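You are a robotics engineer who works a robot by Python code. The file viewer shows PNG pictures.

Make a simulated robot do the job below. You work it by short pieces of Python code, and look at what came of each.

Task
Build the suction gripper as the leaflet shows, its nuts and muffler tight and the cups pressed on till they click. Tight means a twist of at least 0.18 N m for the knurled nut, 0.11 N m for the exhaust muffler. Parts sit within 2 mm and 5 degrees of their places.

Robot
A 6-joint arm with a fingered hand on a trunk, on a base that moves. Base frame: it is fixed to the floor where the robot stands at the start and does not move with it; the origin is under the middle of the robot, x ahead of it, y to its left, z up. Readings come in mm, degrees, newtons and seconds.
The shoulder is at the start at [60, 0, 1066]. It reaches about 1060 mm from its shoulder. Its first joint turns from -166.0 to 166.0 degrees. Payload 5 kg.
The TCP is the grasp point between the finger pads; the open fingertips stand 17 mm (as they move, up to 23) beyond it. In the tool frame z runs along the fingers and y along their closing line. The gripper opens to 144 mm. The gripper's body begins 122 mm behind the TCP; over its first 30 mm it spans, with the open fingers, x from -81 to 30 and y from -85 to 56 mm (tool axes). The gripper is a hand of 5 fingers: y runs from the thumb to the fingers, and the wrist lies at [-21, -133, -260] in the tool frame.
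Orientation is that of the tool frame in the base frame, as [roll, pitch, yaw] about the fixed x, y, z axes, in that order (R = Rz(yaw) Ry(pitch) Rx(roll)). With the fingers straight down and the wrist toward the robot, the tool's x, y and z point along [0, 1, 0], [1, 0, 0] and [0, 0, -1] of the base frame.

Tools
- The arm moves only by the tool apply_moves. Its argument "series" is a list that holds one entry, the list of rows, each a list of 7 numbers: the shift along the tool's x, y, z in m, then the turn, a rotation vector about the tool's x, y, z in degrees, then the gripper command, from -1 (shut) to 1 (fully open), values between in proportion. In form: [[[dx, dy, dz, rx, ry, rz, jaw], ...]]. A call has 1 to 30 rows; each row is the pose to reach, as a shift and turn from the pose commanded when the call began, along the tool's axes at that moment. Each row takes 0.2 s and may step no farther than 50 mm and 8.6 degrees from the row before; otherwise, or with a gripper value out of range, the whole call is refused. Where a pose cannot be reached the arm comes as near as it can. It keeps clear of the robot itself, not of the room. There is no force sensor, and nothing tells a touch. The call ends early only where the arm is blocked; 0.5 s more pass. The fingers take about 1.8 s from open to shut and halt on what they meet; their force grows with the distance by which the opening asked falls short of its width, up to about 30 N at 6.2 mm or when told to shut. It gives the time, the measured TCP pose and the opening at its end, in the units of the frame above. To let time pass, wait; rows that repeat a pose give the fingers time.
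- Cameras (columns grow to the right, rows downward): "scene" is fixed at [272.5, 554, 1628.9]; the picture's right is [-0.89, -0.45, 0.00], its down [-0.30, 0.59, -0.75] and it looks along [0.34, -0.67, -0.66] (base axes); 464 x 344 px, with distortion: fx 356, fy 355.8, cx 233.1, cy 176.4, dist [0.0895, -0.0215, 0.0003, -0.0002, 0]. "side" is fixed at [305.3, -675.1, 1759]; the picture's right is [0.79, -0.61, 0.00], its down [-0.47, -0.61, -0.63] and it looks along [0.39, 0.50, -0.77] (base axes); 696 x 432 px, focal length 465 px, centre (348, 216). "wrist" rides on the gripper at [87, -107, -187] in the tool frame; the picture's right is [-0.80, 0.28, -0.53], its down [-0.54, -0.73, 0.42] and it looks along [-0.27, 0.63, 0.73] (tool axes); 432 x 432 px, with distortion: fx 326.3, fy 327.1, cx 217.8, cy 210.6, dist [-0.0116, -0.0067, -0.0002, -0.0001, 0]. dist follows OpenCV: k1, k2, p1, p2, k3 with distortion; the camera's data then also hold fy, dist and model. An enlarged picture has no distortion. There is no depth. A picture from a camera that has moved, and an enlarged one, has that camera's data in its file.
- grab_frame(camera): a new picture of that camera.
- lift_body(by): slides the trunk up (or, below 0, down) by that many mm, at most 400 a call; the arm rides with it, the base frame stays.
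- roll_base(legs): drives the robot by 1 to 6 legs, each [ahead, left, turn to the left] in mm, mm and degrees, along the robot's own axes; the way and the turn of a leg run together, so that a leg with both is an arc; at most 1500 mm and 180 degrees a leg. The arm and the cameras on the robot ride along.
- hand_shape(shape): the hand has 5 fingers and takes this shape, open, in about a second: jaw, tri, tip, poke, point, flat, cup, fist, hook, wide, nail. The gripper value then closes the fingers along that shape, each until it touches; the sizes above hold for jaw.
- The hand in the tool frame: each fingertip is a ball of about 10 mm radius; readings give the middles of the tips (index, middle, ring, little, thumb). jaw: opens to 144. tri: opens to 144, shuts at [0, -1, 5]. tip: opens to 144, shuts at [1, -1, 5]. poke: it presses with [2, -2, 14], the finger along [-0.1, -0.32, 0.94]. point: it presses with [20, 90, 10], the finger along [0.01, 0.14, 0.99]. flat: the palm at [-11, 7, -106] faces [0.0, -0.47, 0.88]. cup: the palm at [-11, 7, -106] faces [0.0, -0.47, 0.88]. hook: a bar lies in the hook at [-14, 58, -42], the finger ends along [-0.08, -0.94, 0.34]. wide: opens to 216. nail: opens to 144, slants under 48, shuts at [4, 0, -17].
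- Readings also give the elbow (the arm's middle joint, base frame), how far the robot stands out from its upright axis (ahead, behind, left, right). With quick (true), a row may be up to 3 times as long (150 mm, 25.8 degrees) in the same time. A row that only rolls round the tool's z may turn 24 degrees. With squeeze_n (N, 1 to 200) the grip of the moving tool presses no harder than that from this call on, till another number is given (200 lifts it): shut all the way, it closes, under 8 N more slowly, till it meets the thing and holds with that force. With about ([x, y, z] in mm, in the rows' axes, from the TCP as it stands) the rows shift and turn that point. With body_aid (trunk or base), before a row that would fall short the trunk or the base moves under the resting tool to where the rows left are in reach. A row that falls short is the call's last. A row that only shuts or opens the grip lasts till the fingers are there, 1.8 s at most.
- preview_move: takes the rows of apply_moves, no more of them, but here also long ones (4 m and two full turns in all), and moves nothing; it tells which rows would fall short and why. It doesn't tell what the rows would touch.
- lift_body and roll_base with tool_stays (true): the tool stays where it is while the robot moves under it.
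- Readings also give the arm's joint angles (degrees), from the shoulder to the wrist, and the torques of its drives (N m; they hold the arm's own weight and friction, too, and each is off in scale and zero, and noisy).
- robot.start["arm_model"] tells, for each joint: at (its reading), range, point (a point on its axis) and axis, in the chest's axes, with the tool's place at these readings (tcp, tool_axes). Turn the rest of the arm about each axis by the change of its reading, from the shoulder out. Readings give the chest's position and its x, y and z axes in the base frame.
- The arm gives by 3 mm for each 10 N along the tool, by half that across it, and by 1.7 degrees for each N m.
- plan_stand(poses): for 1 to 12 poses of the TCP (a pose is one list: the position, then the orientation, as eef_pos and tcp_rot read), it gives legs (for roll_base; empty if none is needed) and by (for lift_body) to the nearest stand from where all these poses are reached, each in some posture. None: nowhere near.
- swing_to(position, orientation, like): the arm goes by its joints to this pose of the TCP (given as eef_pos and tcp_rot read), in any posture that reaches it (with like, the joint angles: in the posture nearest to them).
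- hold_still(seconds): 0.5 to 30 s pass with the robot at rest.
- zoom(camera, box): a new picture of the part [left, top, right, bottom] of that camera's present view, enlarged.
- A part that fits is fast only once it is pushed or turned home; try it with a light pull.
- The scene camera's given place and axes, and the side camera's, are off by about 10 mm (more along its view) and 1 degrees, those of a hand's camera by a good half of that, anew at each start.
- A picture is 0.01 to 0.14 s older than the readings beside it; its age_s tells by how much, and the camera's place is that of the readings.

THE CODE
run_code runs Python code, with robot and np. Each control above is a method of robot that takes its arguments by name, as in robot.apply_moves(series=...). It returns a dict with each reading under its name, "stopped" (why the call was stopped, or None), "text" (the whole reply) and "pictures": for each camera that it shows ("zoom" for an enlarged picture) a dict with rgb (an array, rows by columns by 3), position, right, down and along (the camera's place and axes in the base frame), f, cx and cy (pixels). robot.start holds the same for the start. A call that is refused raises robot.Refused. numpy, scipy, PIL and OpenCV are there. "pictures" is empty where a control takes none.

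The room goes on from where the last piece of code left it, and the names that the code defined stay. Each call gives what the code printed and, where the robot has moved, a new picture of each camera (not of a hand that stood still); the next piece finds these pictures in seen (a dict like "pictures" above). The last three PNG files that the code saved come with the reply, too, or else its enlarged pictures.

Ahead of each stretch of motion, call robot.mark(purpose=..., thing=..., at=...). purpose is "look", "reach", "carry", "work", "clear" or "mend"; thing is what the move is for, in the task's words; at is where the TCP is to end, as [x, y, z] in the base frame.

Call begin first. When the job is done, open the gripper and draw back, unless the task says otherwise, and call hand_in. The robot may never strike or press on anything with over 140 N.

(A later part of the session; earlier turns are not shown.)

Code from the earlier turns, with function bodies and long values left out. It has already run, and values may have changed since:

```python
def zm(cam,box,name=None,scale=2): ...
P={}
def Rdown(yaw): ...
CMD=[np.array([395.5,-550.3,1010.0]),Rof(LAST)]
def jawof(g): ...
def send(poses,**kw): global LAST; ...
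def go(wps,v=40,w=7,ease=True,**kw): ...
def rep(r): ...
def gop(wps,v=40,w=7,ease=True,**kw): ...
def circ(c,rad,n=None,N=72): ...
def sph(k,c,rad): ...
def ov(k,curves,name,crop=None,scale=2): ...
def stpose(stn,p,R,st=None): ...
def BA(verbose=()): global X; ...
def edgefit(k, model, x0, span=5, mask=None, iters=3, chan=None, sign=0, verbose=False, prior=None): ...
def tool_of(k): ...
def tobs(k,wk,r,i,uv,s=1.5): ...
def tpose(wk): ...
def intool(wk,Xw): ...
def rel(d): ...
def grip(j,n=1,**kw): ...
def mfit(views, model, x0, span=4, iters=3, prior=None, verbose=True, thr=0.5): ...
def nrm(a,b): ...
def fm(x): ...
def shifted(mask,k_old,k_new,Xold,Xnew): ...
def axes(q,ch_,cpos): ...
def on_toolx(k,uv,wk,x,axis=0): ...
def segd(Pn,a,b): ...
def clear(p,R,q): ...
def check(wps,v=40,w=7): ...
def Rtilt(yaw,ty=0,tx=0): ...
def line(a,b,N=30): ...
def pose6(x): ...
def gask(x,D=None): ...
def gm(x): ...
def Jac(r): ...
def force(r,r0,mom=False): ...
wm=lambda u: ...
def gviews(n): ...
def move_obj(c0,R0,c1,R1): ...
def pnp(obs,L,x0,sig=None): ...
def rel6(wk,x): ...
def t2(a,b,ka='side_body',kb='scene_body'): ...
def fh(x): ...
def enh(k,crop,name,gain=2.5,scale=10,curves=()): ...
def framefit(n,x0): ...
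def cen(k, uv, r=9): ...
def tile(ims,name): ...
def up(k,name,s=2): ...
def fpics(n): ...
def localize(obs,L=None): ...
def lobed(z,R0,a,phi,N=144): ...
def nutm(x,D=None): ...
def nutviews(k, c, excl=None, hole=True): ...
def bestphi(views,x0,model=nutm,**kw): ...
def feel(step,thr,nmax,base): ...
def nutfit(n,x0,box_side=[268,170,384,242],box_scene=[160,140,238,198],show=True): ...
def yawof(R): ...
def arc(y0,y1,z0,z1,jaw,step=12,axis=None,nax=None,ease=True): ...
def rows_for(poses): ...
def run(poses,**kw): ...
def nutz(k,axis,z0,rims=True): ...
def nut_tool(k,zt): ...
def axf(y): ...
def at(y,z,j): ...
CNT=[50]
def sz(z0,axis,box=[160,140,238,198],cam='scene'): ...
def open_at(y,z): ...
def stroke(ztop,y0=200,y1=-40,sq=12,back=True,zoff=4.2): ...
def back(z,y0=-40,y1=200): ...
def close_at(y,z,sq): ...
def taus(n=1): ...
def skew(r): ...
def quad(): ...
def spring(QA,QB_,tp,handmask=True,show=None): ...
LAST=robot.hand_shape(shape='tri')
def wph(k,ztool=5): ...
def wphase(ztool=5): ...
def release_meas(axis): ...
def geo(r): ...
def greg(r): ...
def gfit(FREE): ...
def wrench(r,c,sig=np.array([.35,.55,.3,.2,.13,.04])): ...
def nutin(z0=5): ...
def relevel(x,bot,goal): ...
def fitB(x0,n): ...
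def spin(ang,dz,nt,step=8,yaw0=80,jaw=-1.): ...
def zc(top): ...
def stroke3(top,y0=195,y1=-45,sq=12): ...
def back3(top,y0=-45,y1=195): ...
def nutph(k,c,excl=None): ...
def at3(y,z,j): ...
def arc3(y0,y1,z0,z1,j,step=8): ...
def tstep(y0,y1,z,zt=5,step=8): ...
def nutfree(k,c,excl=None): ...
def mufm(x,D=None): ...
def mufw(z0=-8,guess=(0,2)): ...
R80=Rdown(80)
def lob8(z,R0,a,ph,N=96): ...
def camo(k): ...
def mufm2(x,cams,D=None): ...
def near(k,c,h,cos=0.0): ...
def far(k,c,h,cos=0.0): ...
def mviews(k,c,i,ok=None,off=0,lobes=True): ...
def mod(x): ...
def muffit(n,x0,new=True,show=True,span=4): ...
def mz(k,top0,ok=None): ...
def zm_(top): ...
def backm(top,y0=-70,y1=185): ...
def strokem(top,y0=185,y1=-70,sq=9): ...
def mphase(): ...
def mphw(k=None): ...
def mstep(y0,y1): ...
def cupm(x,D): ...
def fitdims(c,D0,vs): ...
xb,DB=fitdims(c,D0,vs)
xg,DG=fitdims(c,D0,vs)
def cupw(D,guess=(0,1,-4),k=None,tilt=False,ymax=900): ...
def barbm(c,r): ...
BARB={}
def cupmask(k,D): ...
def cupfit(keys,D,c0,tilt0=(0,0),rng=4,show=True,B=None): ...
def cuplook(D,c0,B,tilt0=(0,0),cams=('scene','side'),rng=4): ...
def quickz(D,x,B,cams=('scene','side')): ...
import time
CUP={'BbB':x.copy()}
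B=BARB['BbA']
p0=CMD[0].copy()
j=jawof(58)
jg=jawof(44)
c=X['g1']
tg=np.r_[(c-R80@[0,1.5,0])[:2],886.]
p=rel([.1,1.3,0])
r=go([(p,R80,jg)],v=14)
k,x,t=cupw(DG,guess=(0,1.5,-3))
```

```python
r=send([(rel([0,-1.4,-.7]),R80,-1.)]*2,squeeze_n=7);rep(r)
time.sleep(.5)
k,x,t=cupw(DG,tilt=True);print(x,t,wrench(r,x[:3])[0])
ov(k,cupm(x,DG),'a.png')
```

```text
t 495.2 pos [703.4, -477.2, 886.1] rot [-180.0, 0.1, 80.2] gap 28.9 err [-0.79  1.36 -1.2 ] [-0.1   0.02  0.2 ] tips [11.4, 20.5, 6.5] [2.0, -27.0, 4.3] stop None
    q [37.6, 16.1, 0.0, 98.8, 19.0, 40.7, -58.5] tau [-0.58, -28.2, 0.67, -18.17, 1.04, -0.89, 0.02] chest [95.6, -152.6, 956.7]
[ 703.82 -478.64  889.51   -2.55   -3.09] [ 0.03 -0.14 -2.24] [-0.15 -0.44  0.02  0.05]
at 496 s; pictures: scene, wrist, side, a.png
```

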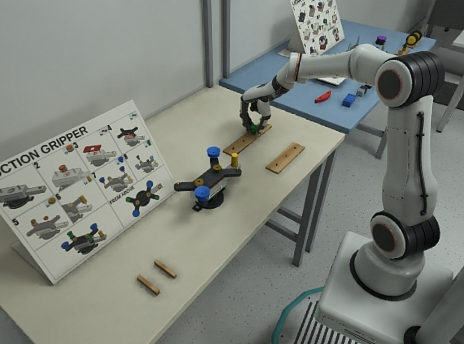

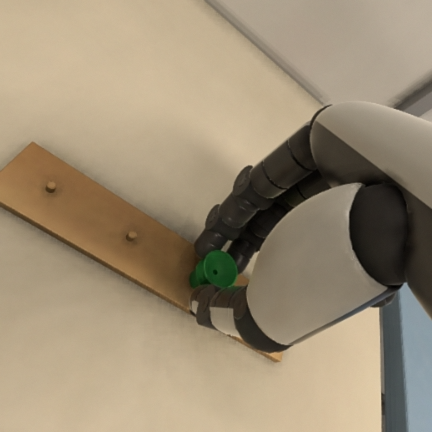

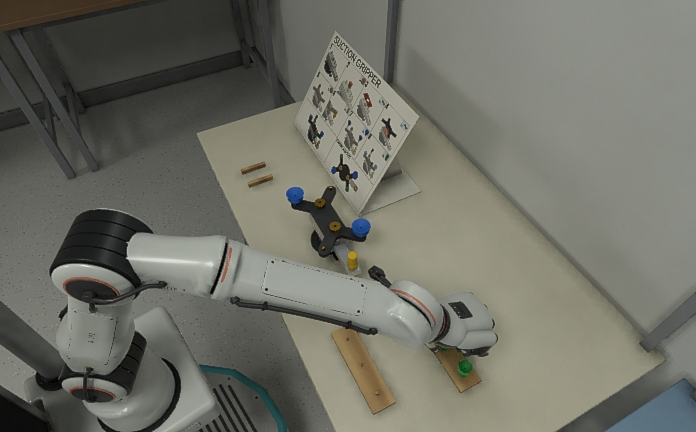

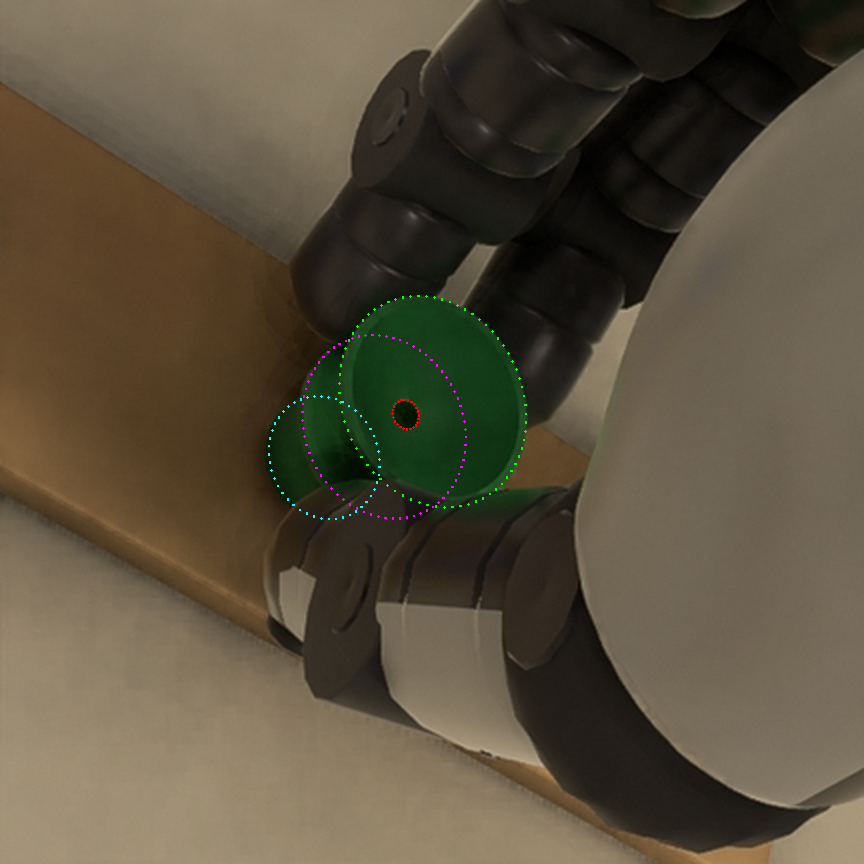

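```python
r=robot.grab_frame(camera='wrist');print({k:v for k,v in r.items() if k not in('pictures','text')})
k,x,t=cupw(DG,tilt=True,guess=(0,1,-3));print(x,t)
ov(k,cupm(x,DG),'a.png')
P['tmp']=zm('scene',[222,100,300,158],'b.png')
```

```text
{'stopped': None, 'taken': ''}
[ 703.94 -478.67  889.47   -2.73   -2.11] [ 0.03 -0.02 -2.19]
at 496 s; pictures: a.png, b.png
```

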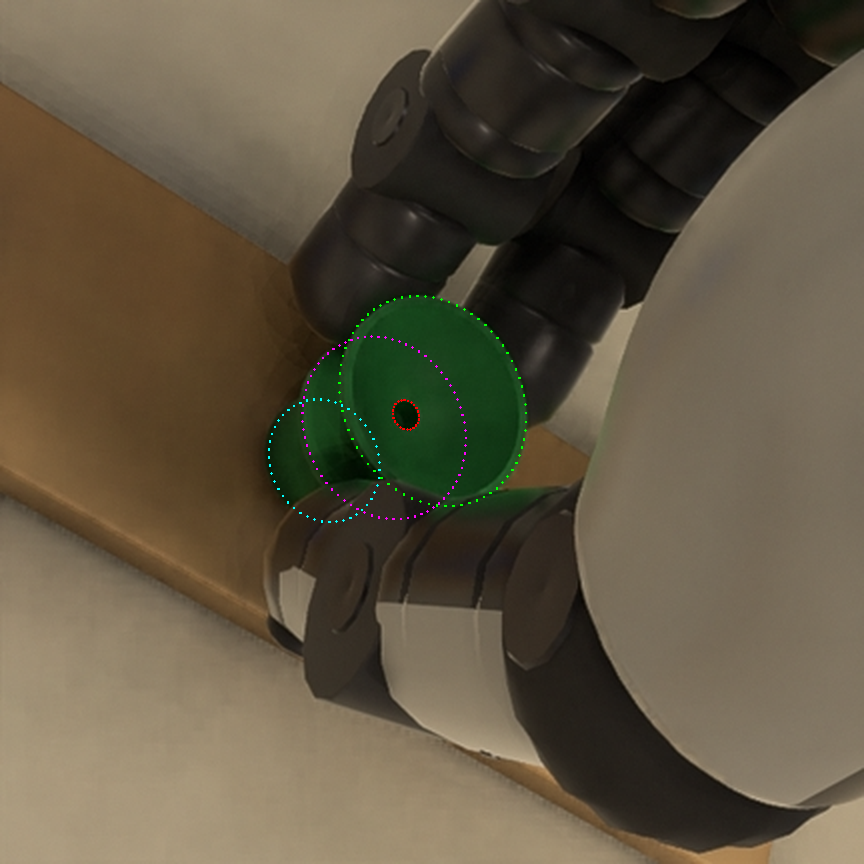

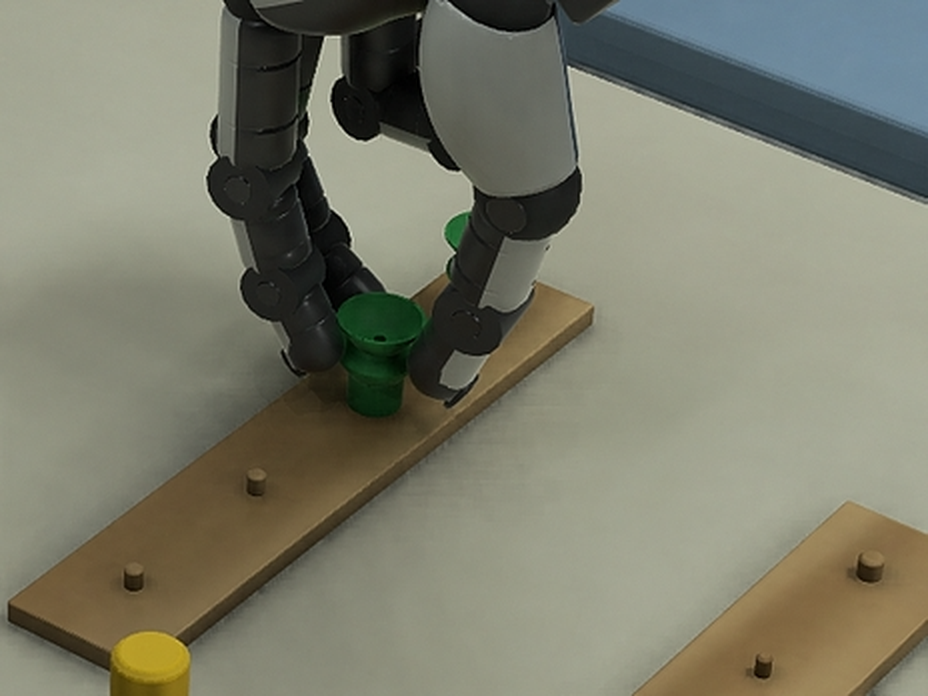

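```python
B=BARB['BgA'];R85=Rdown(85)
tg=np.r_[(B-R85@[-.6,1.5,0])[:2],981.];print(tg)
p0=CMD[0].copy()
wps=[(p0+[0,0,15],R80,-1.),(np.array([706,-430,955.]),81,-1.),(np.array([712,-290,1006.]),82,-1.),(np.array([730,-90,1004.]),85,-1.),(np.r_[tg[:2],992],85,-1.),(tg,85,-1.)]
check(wps)
robot.mark(purpose='carry',thing='first green suction cup',at=list(map(float,tg)))
r=send([(p0+[0,0,z],R80,-1.) for z in (3,8,15)],squeeze_n=11);print(wrench(r,CMD[0])[0],r['finger_gap'],r['fingertips'])
k,xw,t=cupw(DG,guess=(0,1,-3),tilt=True);print(xw,t)
if np.hypot(*xw[3:5])<9 and abs(t[2]+3)<4:
    r=gop(wps[1:],v=32)
    time.sleep(.8)
    BC=[140,145,218,203];BS=[280,150,396,222]
    k,xw,t=cupw(DG,guess=(0,1,-3),tilt=True);print(xw,t)
    x,bot,ks=cuplook(DG,B+[0,0,38],B)
else: ov(k,cupm(xw,DG),'a.png')
```

```text
[735.91 -38.19 981.  ]
min {'wrist': 298, 'fore': 308, 'palm': 114, 'cam': 269, 'fing': 52, 'wall': 310} end {'wrist': 298, 'fore': 308, 'palm': 114, 'cam': 269, 'fing': 52, 'wall': 354} [-14.   2. 103. -29.  47.  15.] 0.0
[ 1.42 -0.42 -1.11 -0.  ] 16.1 [[13.1, 13.6, 6.4], [-12.9, 13.8, 4.7], [-34.3, -9.4, -90.0], [-50.6, -10.2, -96.8], [0.1, -21.0, 2.9]]
[ 701.88 -479.34  903.1    -1.28    1.01] [ 0.41 -0.63 -3.74]
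t 501.4 pos [737.9, -39.1, 978.7] rot [-179.9, 0.3, 85.0] gap 16.0 err [ 1.99 -0.91 -2.3 ] [-0.29  0.13 -0.  ] tips [12.1, 14.3, 5.1] [0.1, -21.0, 2.9] stop None
    q [-13.6, 2.0, 0.0, 102.8, -29.3, 47.6, 15.1] tau [0.0, -22.73, 0.46, -18.96, -0.69, -1.94, -0.1] chest [96.9, -149.4, 955.2]
[736.39 -38.37 980.23  -2.82   1.76] [ 0.03  0.57 -2.06]
[('scene_c197', 0, 43, 0.55), ('scene_c197', 1, 15, 0.21), ('scene_c197', 2, 22, 0.41), ('side_c197', 0, 58, 0.3), ('side_c197', 1, 19, 0.23), ('side_c197', 2, 22, 0.19)]
cup [736.42 -38.44 981.34   0.1    3.48] bottom [734.49 -38.39 949.48] ('off', array([-2.86,  0.53,  6.35]))
at 501 s; pictures: scene, wrist, side, a.png
```

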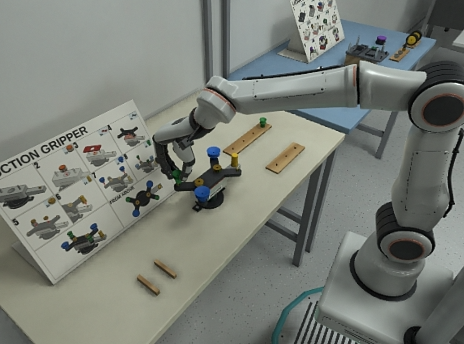

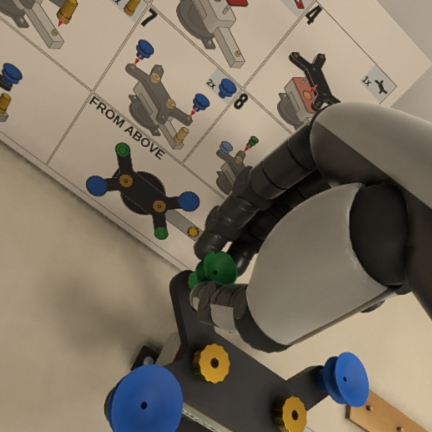

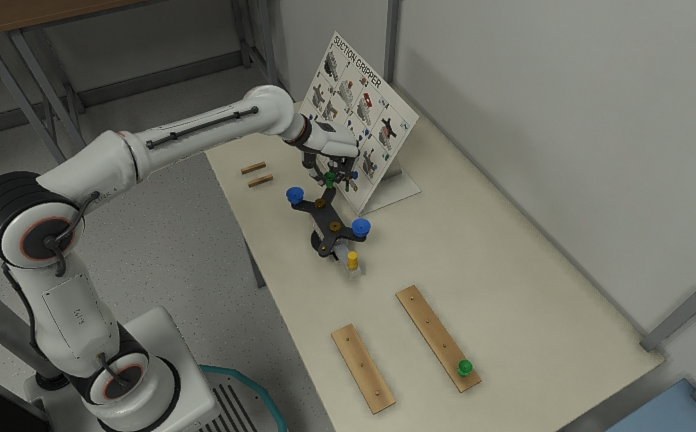

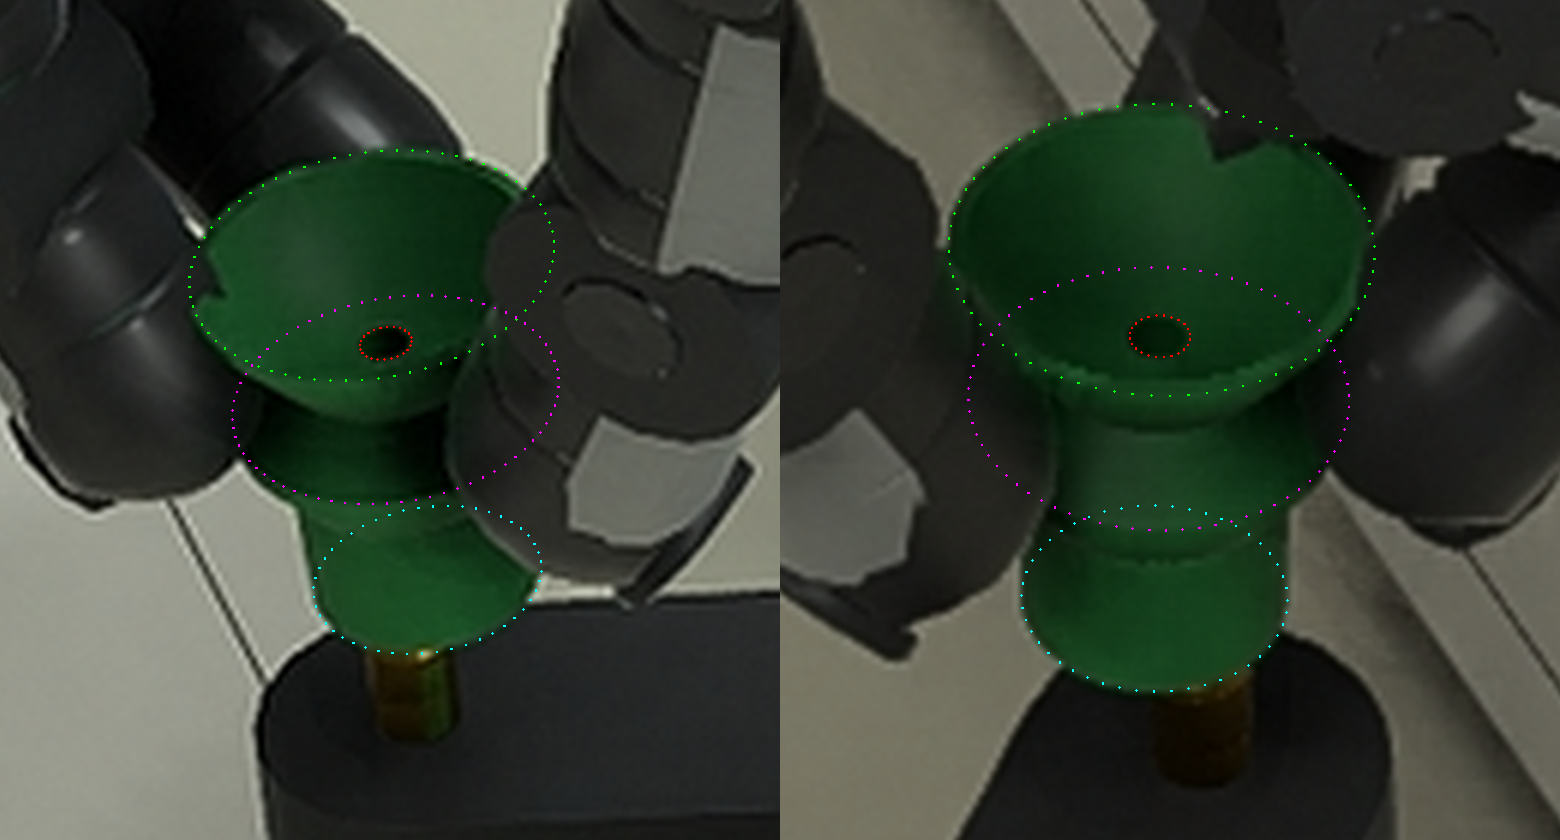

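```python
p,R=relevel(x,bot,B+[0,0,.5])
robot.mark(purpose='carry',thing='first green suction cup',at=list(map(float,p)))
r=go([(p,R,-1.)],v=2.5,w=1.5)
time.sleep(.8)
x,bot,ks=cuplook(DG,B+[0,0,33],B);print(wrench(LAST,B)[0])
```

```text
t 502.7 pos [736.1, -37.7, 973.2] rot [176.7, -0.2, 85.0] gap 16.1 err [-0.75  0.96 -1.98] [ 0.01  0.17 -0.01] tips [12.1, 14.3, 5.1] [0.1, -21.0, 2.9] stop None
    q [-14.0, -0.1, 0.0, 107.2, -31.1, 41.4, 20.6] tau [0.01, -22.83, 0.45, -18.83, -0.66, -2.07, 0.02] chest [96.8, -149.4, 955.2]
[('scene_c198', 0, 43, 0.6), ('scene_c198', 1, 17, 0.44), ('scene_c198', 2, 20, 0.39), ('side_c198', 0, 43, 0.21), ('side_c198', 1, 18, 0.4), ('side_c198', 2, 21, 0.26)]
cup [735.38 -38.34 975.49  -0.41  -0.3 ] bottom [735.55 -38.57 943.57] ('off', array([-1.8 ,  0.34,  0.44]))
[ 0.18  0.15 -0.62  0.09]
at 503 s; pictures: scene, wrist, side, a.png
```

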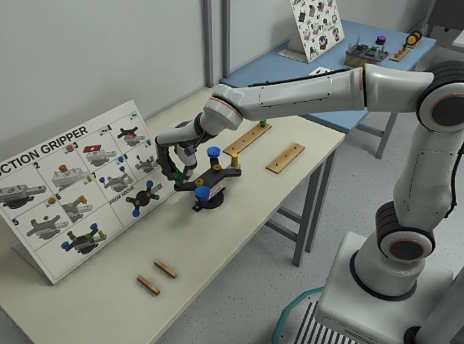

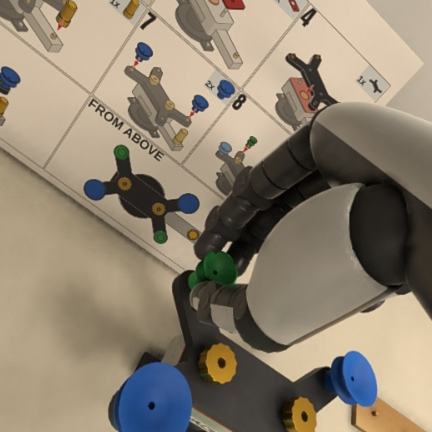

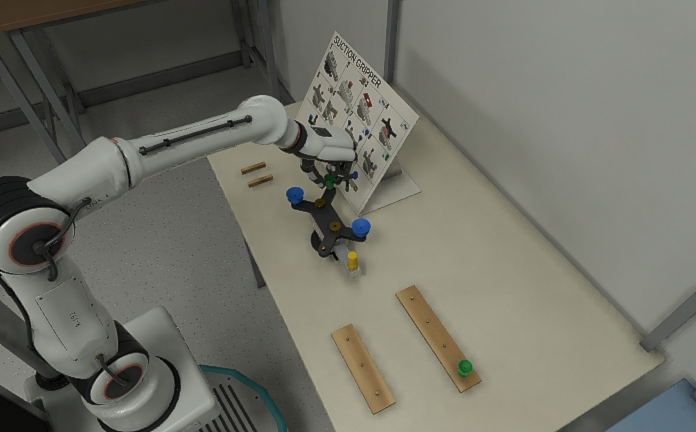

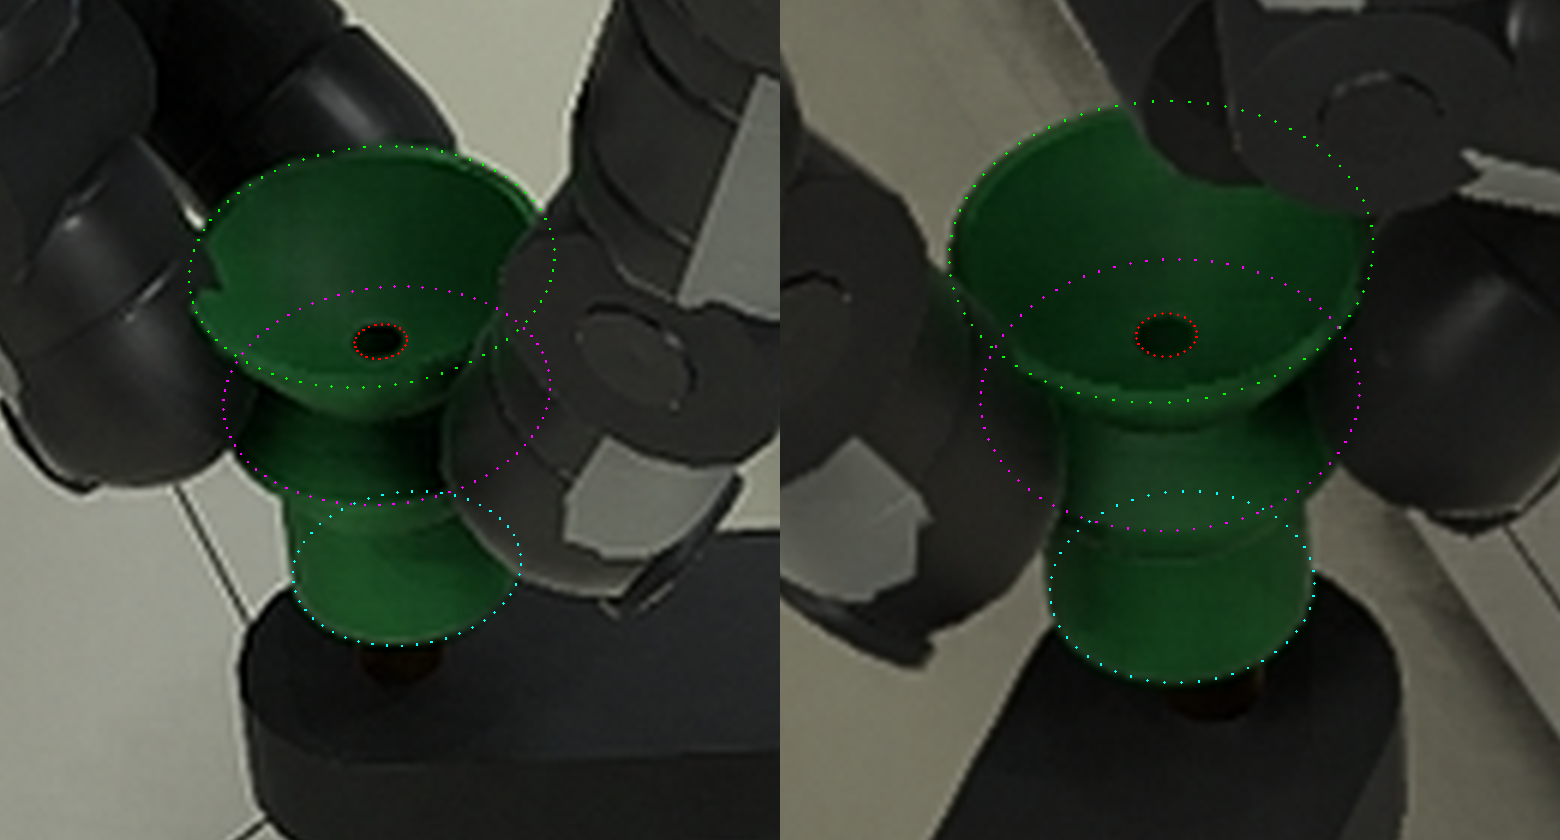

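```python
p0=CMD[0]+[1.7,-.4,0]
robot.mark(purpose='work',thing='first green suction cup',at=list(map(float,p0-[0,0,12])))
r=send([(p0+[0,0,-z],CMD[1],-1.) for z in (0,1.5,3.5,6)],squeeze_n=14)
w=wrench(r,B)[0];print(r['time'],CMD[0].round(1),r['eef_pos'],r['tcp_rot'],r['finger_gap'],w)
time.sleep(.4)
x,bot,ks=cuplook(DG,B+[0,0,28],B)
```

```text
504.0 [738.6 -39.1 969.2] [737.9, -38.5, 969.9] [176.5, -0.2, 85.0] 14.5 [ 0.75 -0.27  4.37  0.02]
[('scene_c199', 0, 44, 0.4), ('scene_c199', 1, 16, 0.21), ('scene_c199', 2, 20, 0.19), ('side_c199', 0, 41, 0.2), ('side_c199', 1, 19, 0.4), ('side_c199', 2, 22, 0.2)]
cup [737.57 -38.87 971.97  -0.2    0.11] bottom [737.51 -38.98 940.05] ('off', array([ 0.16, -0.07, -3.08]))
at 504 s; pictures: scene, wrist, side, a.png
```

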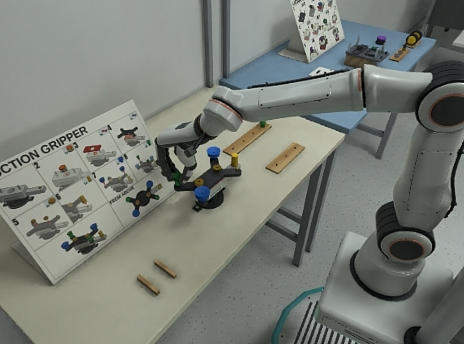

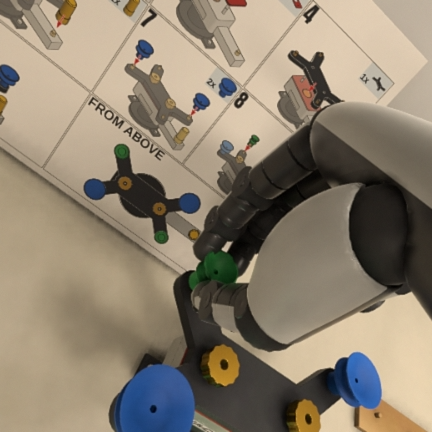

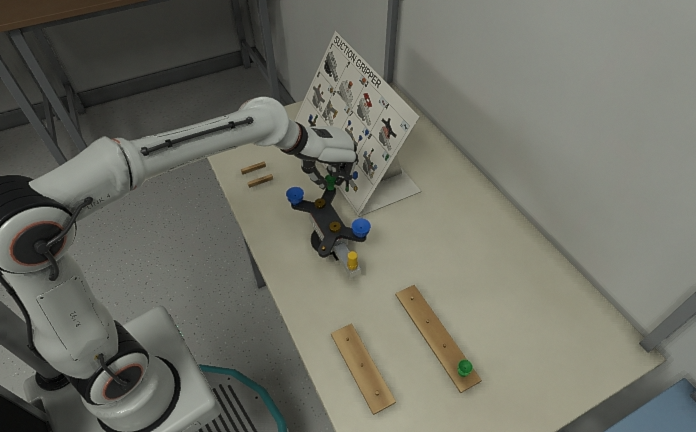

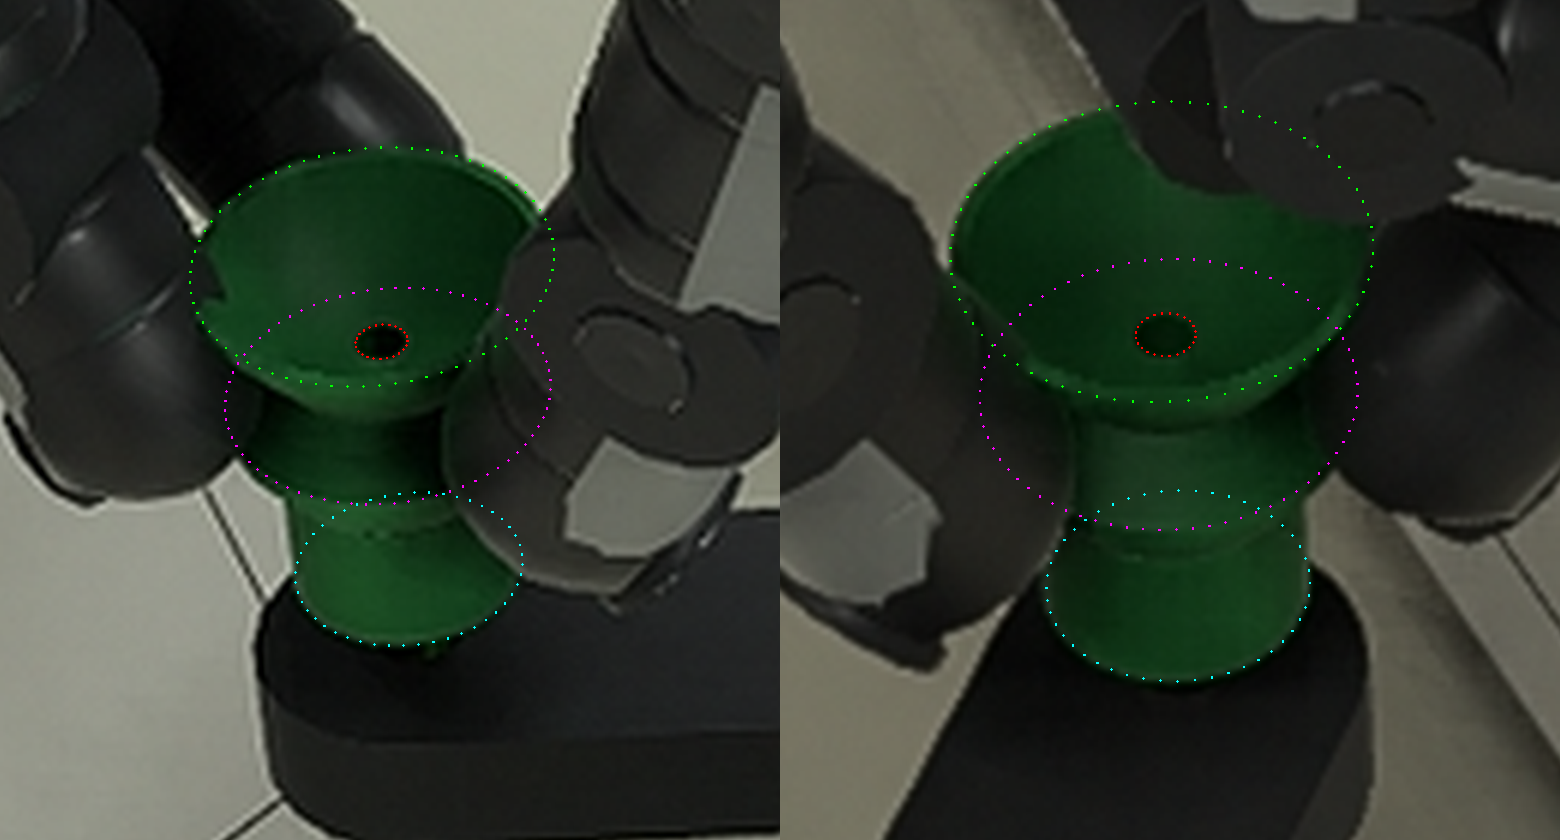

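```python
p0=CMD[0].copy()
r=send([(np.r_[p0[:2],z],CMD[1],-1.) for z in (966.5,963.5,960.5,958,956)])
w=wrench(r,B)[0];print(r['time'],CMD[0].round(1),r['eef_pos'],r['tcp_rot'],r['finger_gap'],w)
time.sleep(.3)
x,bot,ks=cuplook(DG,B+[0,0,23],B)
```

```text
505.2 [738.6 -39.1 956. ] [738.7, -39.2, 962.3] [176.3, -0.2, 85.0] 13.6 [-3.24  0.14 13.01  0.  ]
[('scene_c200', 0, 44, 0.32), ('scene_c200', 1, 17, 0.23), ('scene_c200', 2, 21, 0.2), ('side_c200', 0, 42, 0.39), ('side_c200', 1, 15, 0.59), ('side_c200', 2, 22, 0.2)]
cup [737.64 -38.87 964.95  -0.26   0.26] bottom [737.49 -39.02 933.03] ('off', array([  0.14,  -0.1 , -10.1 ]))
at 505 s; pictures: scene, wrist, side, a.png
```

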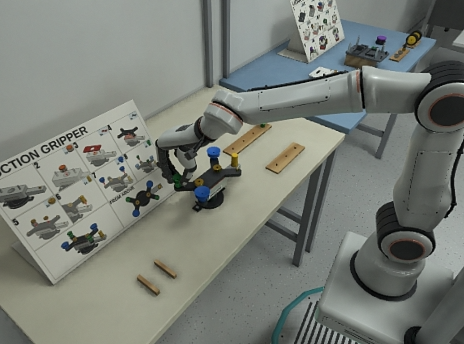

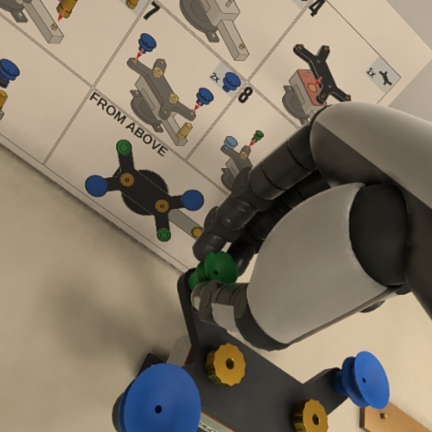

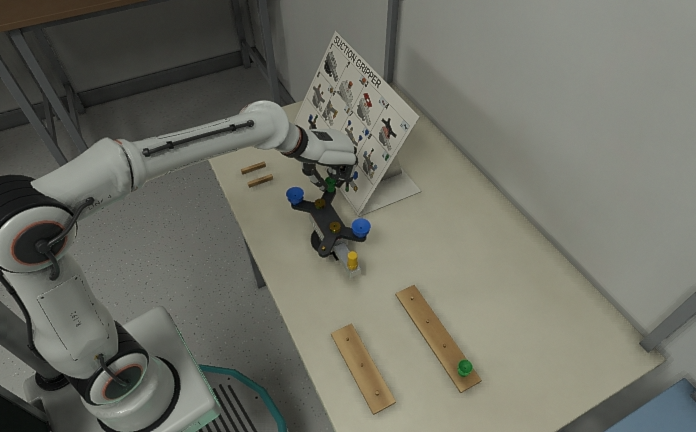

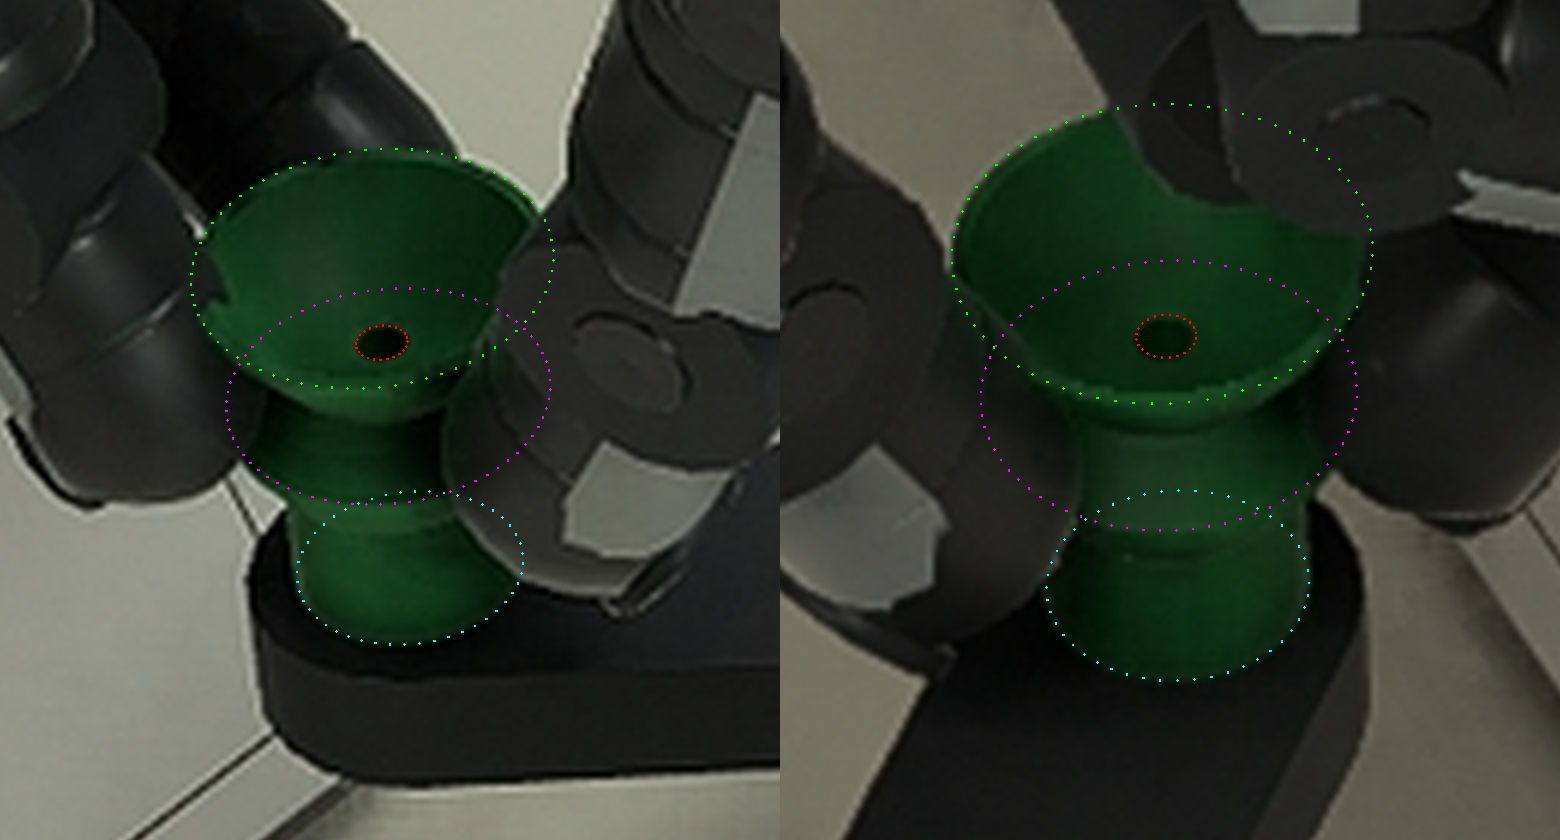

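```python
robot.mark(purpose='work',thing='first green suction cup (light pull)',at=[738.2,-39.1,965])
r=send([(np.array([738.2,-39.1,z]),CMD[1],-1.) for z in (960,964.5,968)])
time.sleep(.4)
print(r['time'],CMD[0].round(1),r['eef_pos'],r['tcp_rot'],r['finger_gap'],wrench(r,B)[0])
x,bot,ks=cuplook(DG,B+[0,0,21.5],B)
```

```text
505.9 [738.2 -39.1 968. ] [736.9, -38.8, 964.2] [176.9, -0.2, 84.9] 13.2 [ 2.61 -0.52 -6.87  0.01]
[('scene_c201', 0, 42, 0.49), ('scene_c201', 1, 15, 0.19), ('scene_c201', 2, 21, 0.22), ('side_c201', 0, 39, 0.23), ('side_c201', 1, 15, 0.42), ('side_c201', 2, 22, 0.19)]
cup [737.46 -39.14 964.89   0.46  -0.06] bottom [737.49 -38.89 932.97] ('off', array([  0.14,   0.02, -10.16]))
at 506 s; pictures: scene, wrist, side, a.png
```

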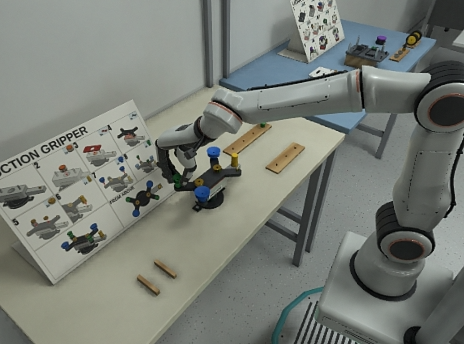

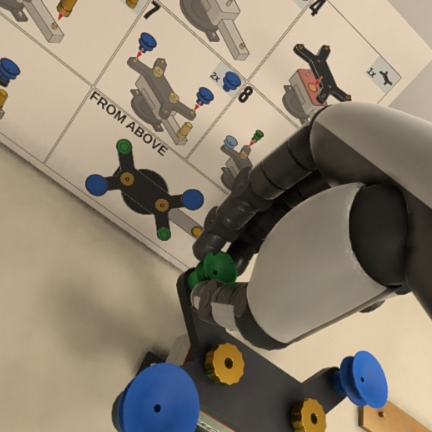

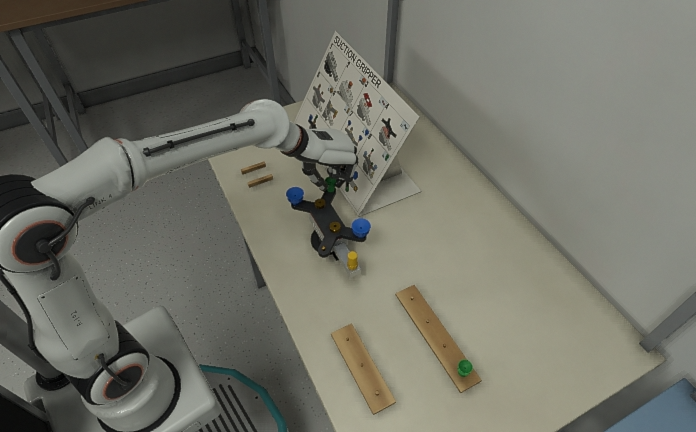

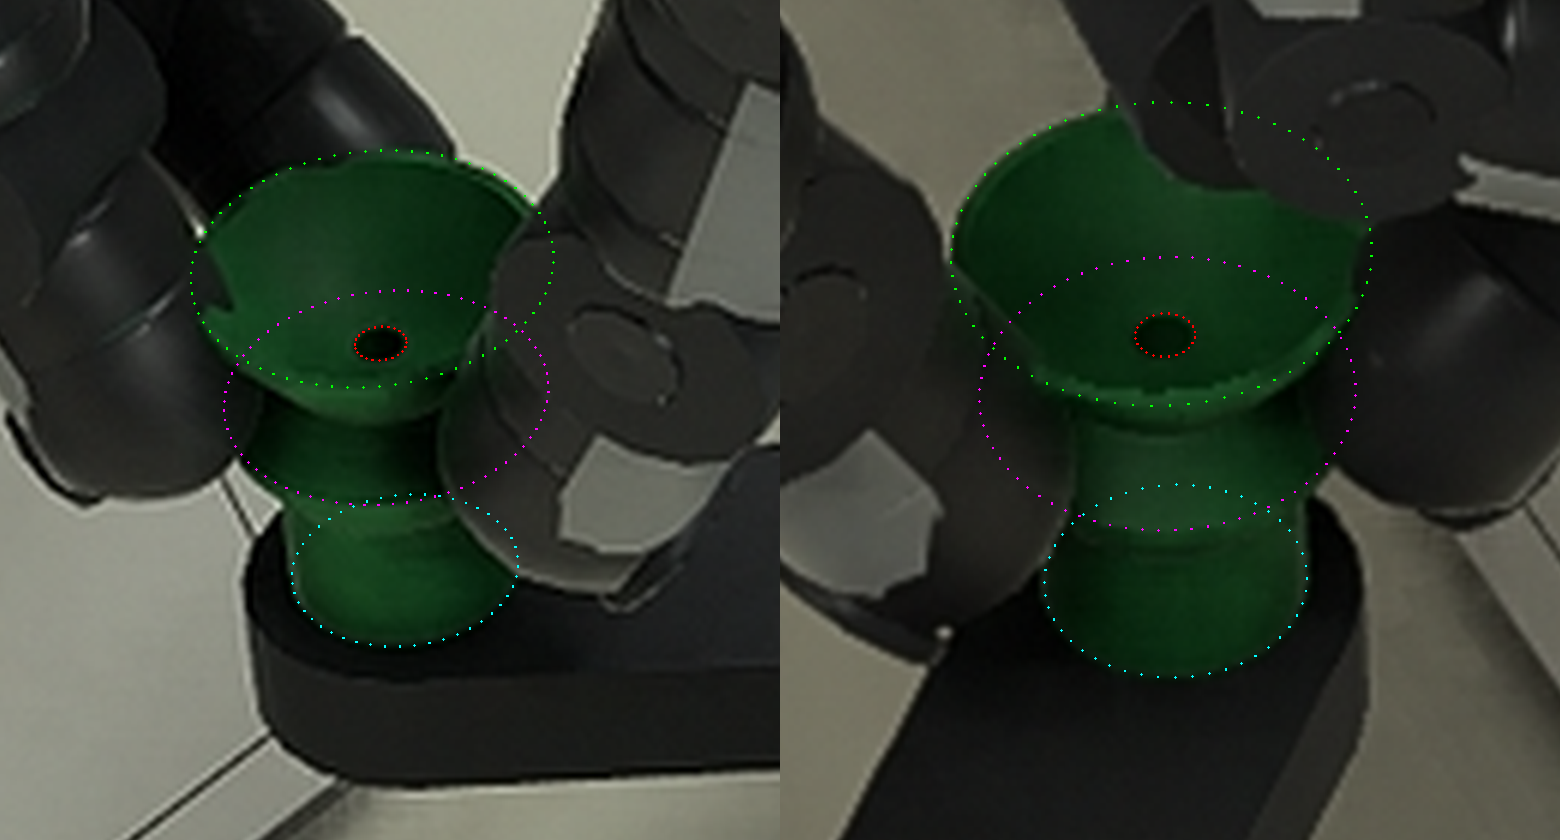

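```python
CUP['BgA']=x.copy()
robot.mark(purpose='clear',thing='first green suction cup',at=[738,-39,996])
send([(np.r_[CMD[0][:2],964.7],CMD[1],-1.)])
r=send([(CMD[0],CMD[1],jg)]);print(r['finger_gap'],r['eef_pos'])
c=X['g2'];tg=np.r_[(c-R80@[0.3,.8,0])[:2],887.];print(tg)
robot.mark(purpose='reach',thing='second green suction cup',at=list(map(float,tg)))
r=gop([(np.r_[CMD[0][:2]-[1,0],996],85,jg),(np.array([718,-200,1000]),83,jg),(np.array([708,-330,990]),81,jg),(np.r_[tg[:2]+[1,12],935],80,jg),(np.r_[tg[:2],912],80,jg)],v=34)
time.sleep(.8)
k,x,t=cupw(DG,guess=(0,1,23));print(x,t)
ov(k,cupm(x,DG),'a.png')
CNT[0]+=1;k='scene_n%d'%CNT[0];P[k]=zm('scene',[168,140,246,198],'b.png')
print(nutph(k,np.array([685.6,-68.2,948.0])),nutph(k,np.array([672.0,-147.15,947.9])),mz(k,943))
```

```text
45.1 [738.2, -39.8, 962.3]
[ 694.27 -540.15  887.  ]
t 513.0 pos [693.8, -542.7, 911.5] rot [179.9, 0.3, 80.0] gap 45.1 err [-0.47 -2.55 -0.5 ] [-0.31 -0.05  0.  ] tips [12.2, 32.3, 5.9] [0.9, -32.7, 4.1] stop None
    q [43.4, 20.2, 0.0, 89.7, 17.2, 48.8, -64.2] tau [-0.82, -31.01, 0.41, -18.0, 1.37, -0.91, -0.01] chest [96.1, -151.6, 955.1]
[ 695.07 -540.14  889.41   -0.01   -0.6 ] [ 2.63  0.79 21.97]
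[685.6  -68.2  948.04  15.89] [ 672.   -147.15  947.9    20.19] (np.float64(943.21), np.float64(4.4))
at 513 s; pictures: scene, wrist, side, a.png, b.png
```

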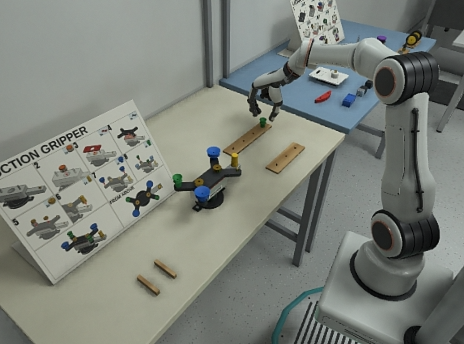

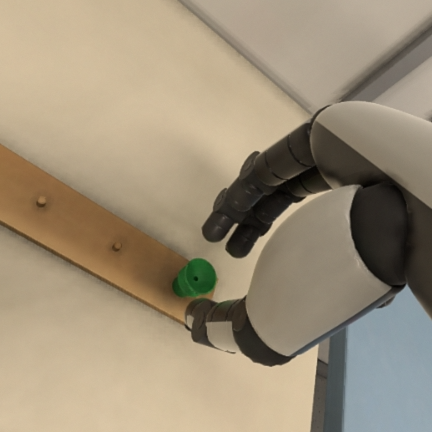

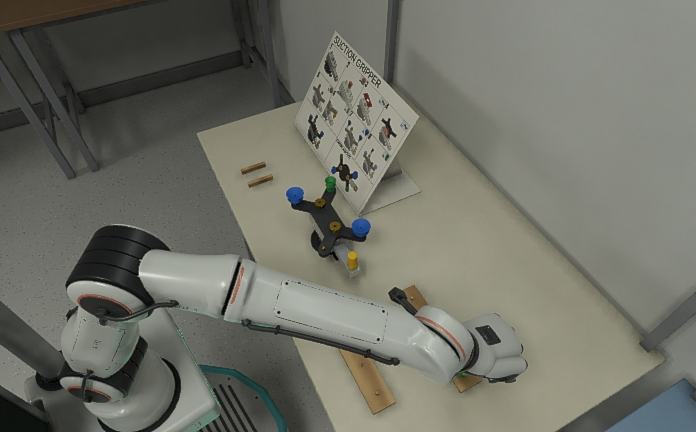

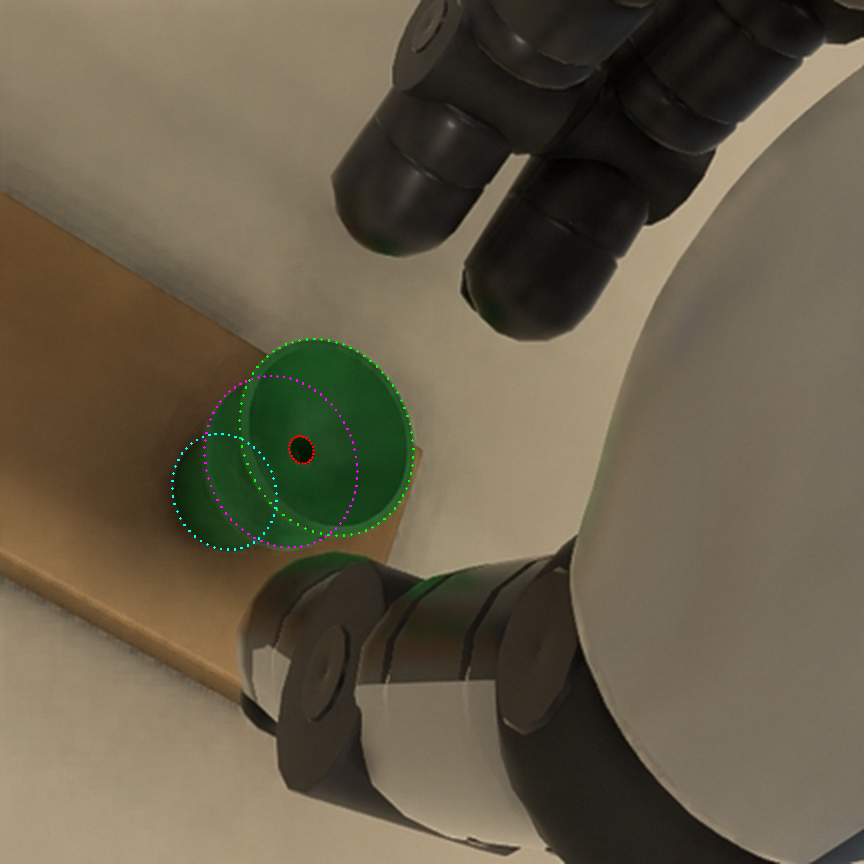

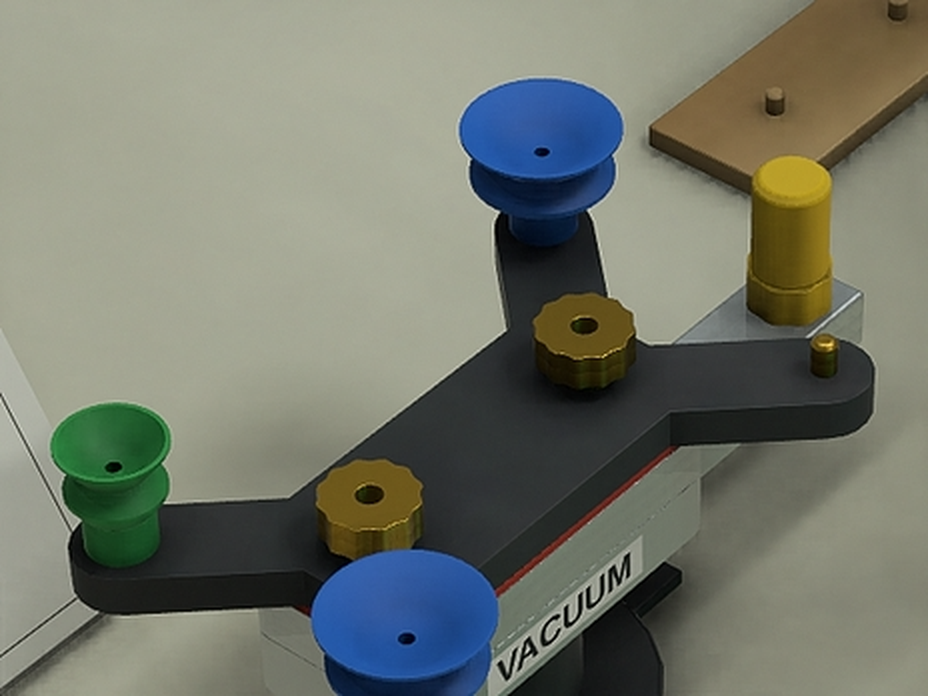

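```python
p=rel([1.3,0,0]);p[2]=887
r=go([(p,R80,jg)],v=14)
time.sleep(.8)
k,x,t=cupw(DG,guess=(0,1,-3));print(x,t)
ov(k,cupm(x,DG),'a.png')
```

```text
t 514.2 pos [693.2, -540.7, 886.0] rot [179.9, 0.2, 80.0] gap 45.1 err [-1.3  -1.83 -1.  ] [-0.21 -0.06  0.  ] tips [12.2, 32.3, 5.9] [0.9, -32.7, 4.1] stop None
    q [43.3, 21.0, 0.0, 92.0, 20.0, 45.5, -65.6] tau [-0.08, -30.88, 0.37, -17.65, 1.3, -0.78, -0.02] chest [96.1, -151.6, 955.2]
[ 694.08 -540.33  887.71    0.01    0.01] [ 0.78  1.58 -2.19]
at 514 s; pictures: scene, wrist, side, a.png
```

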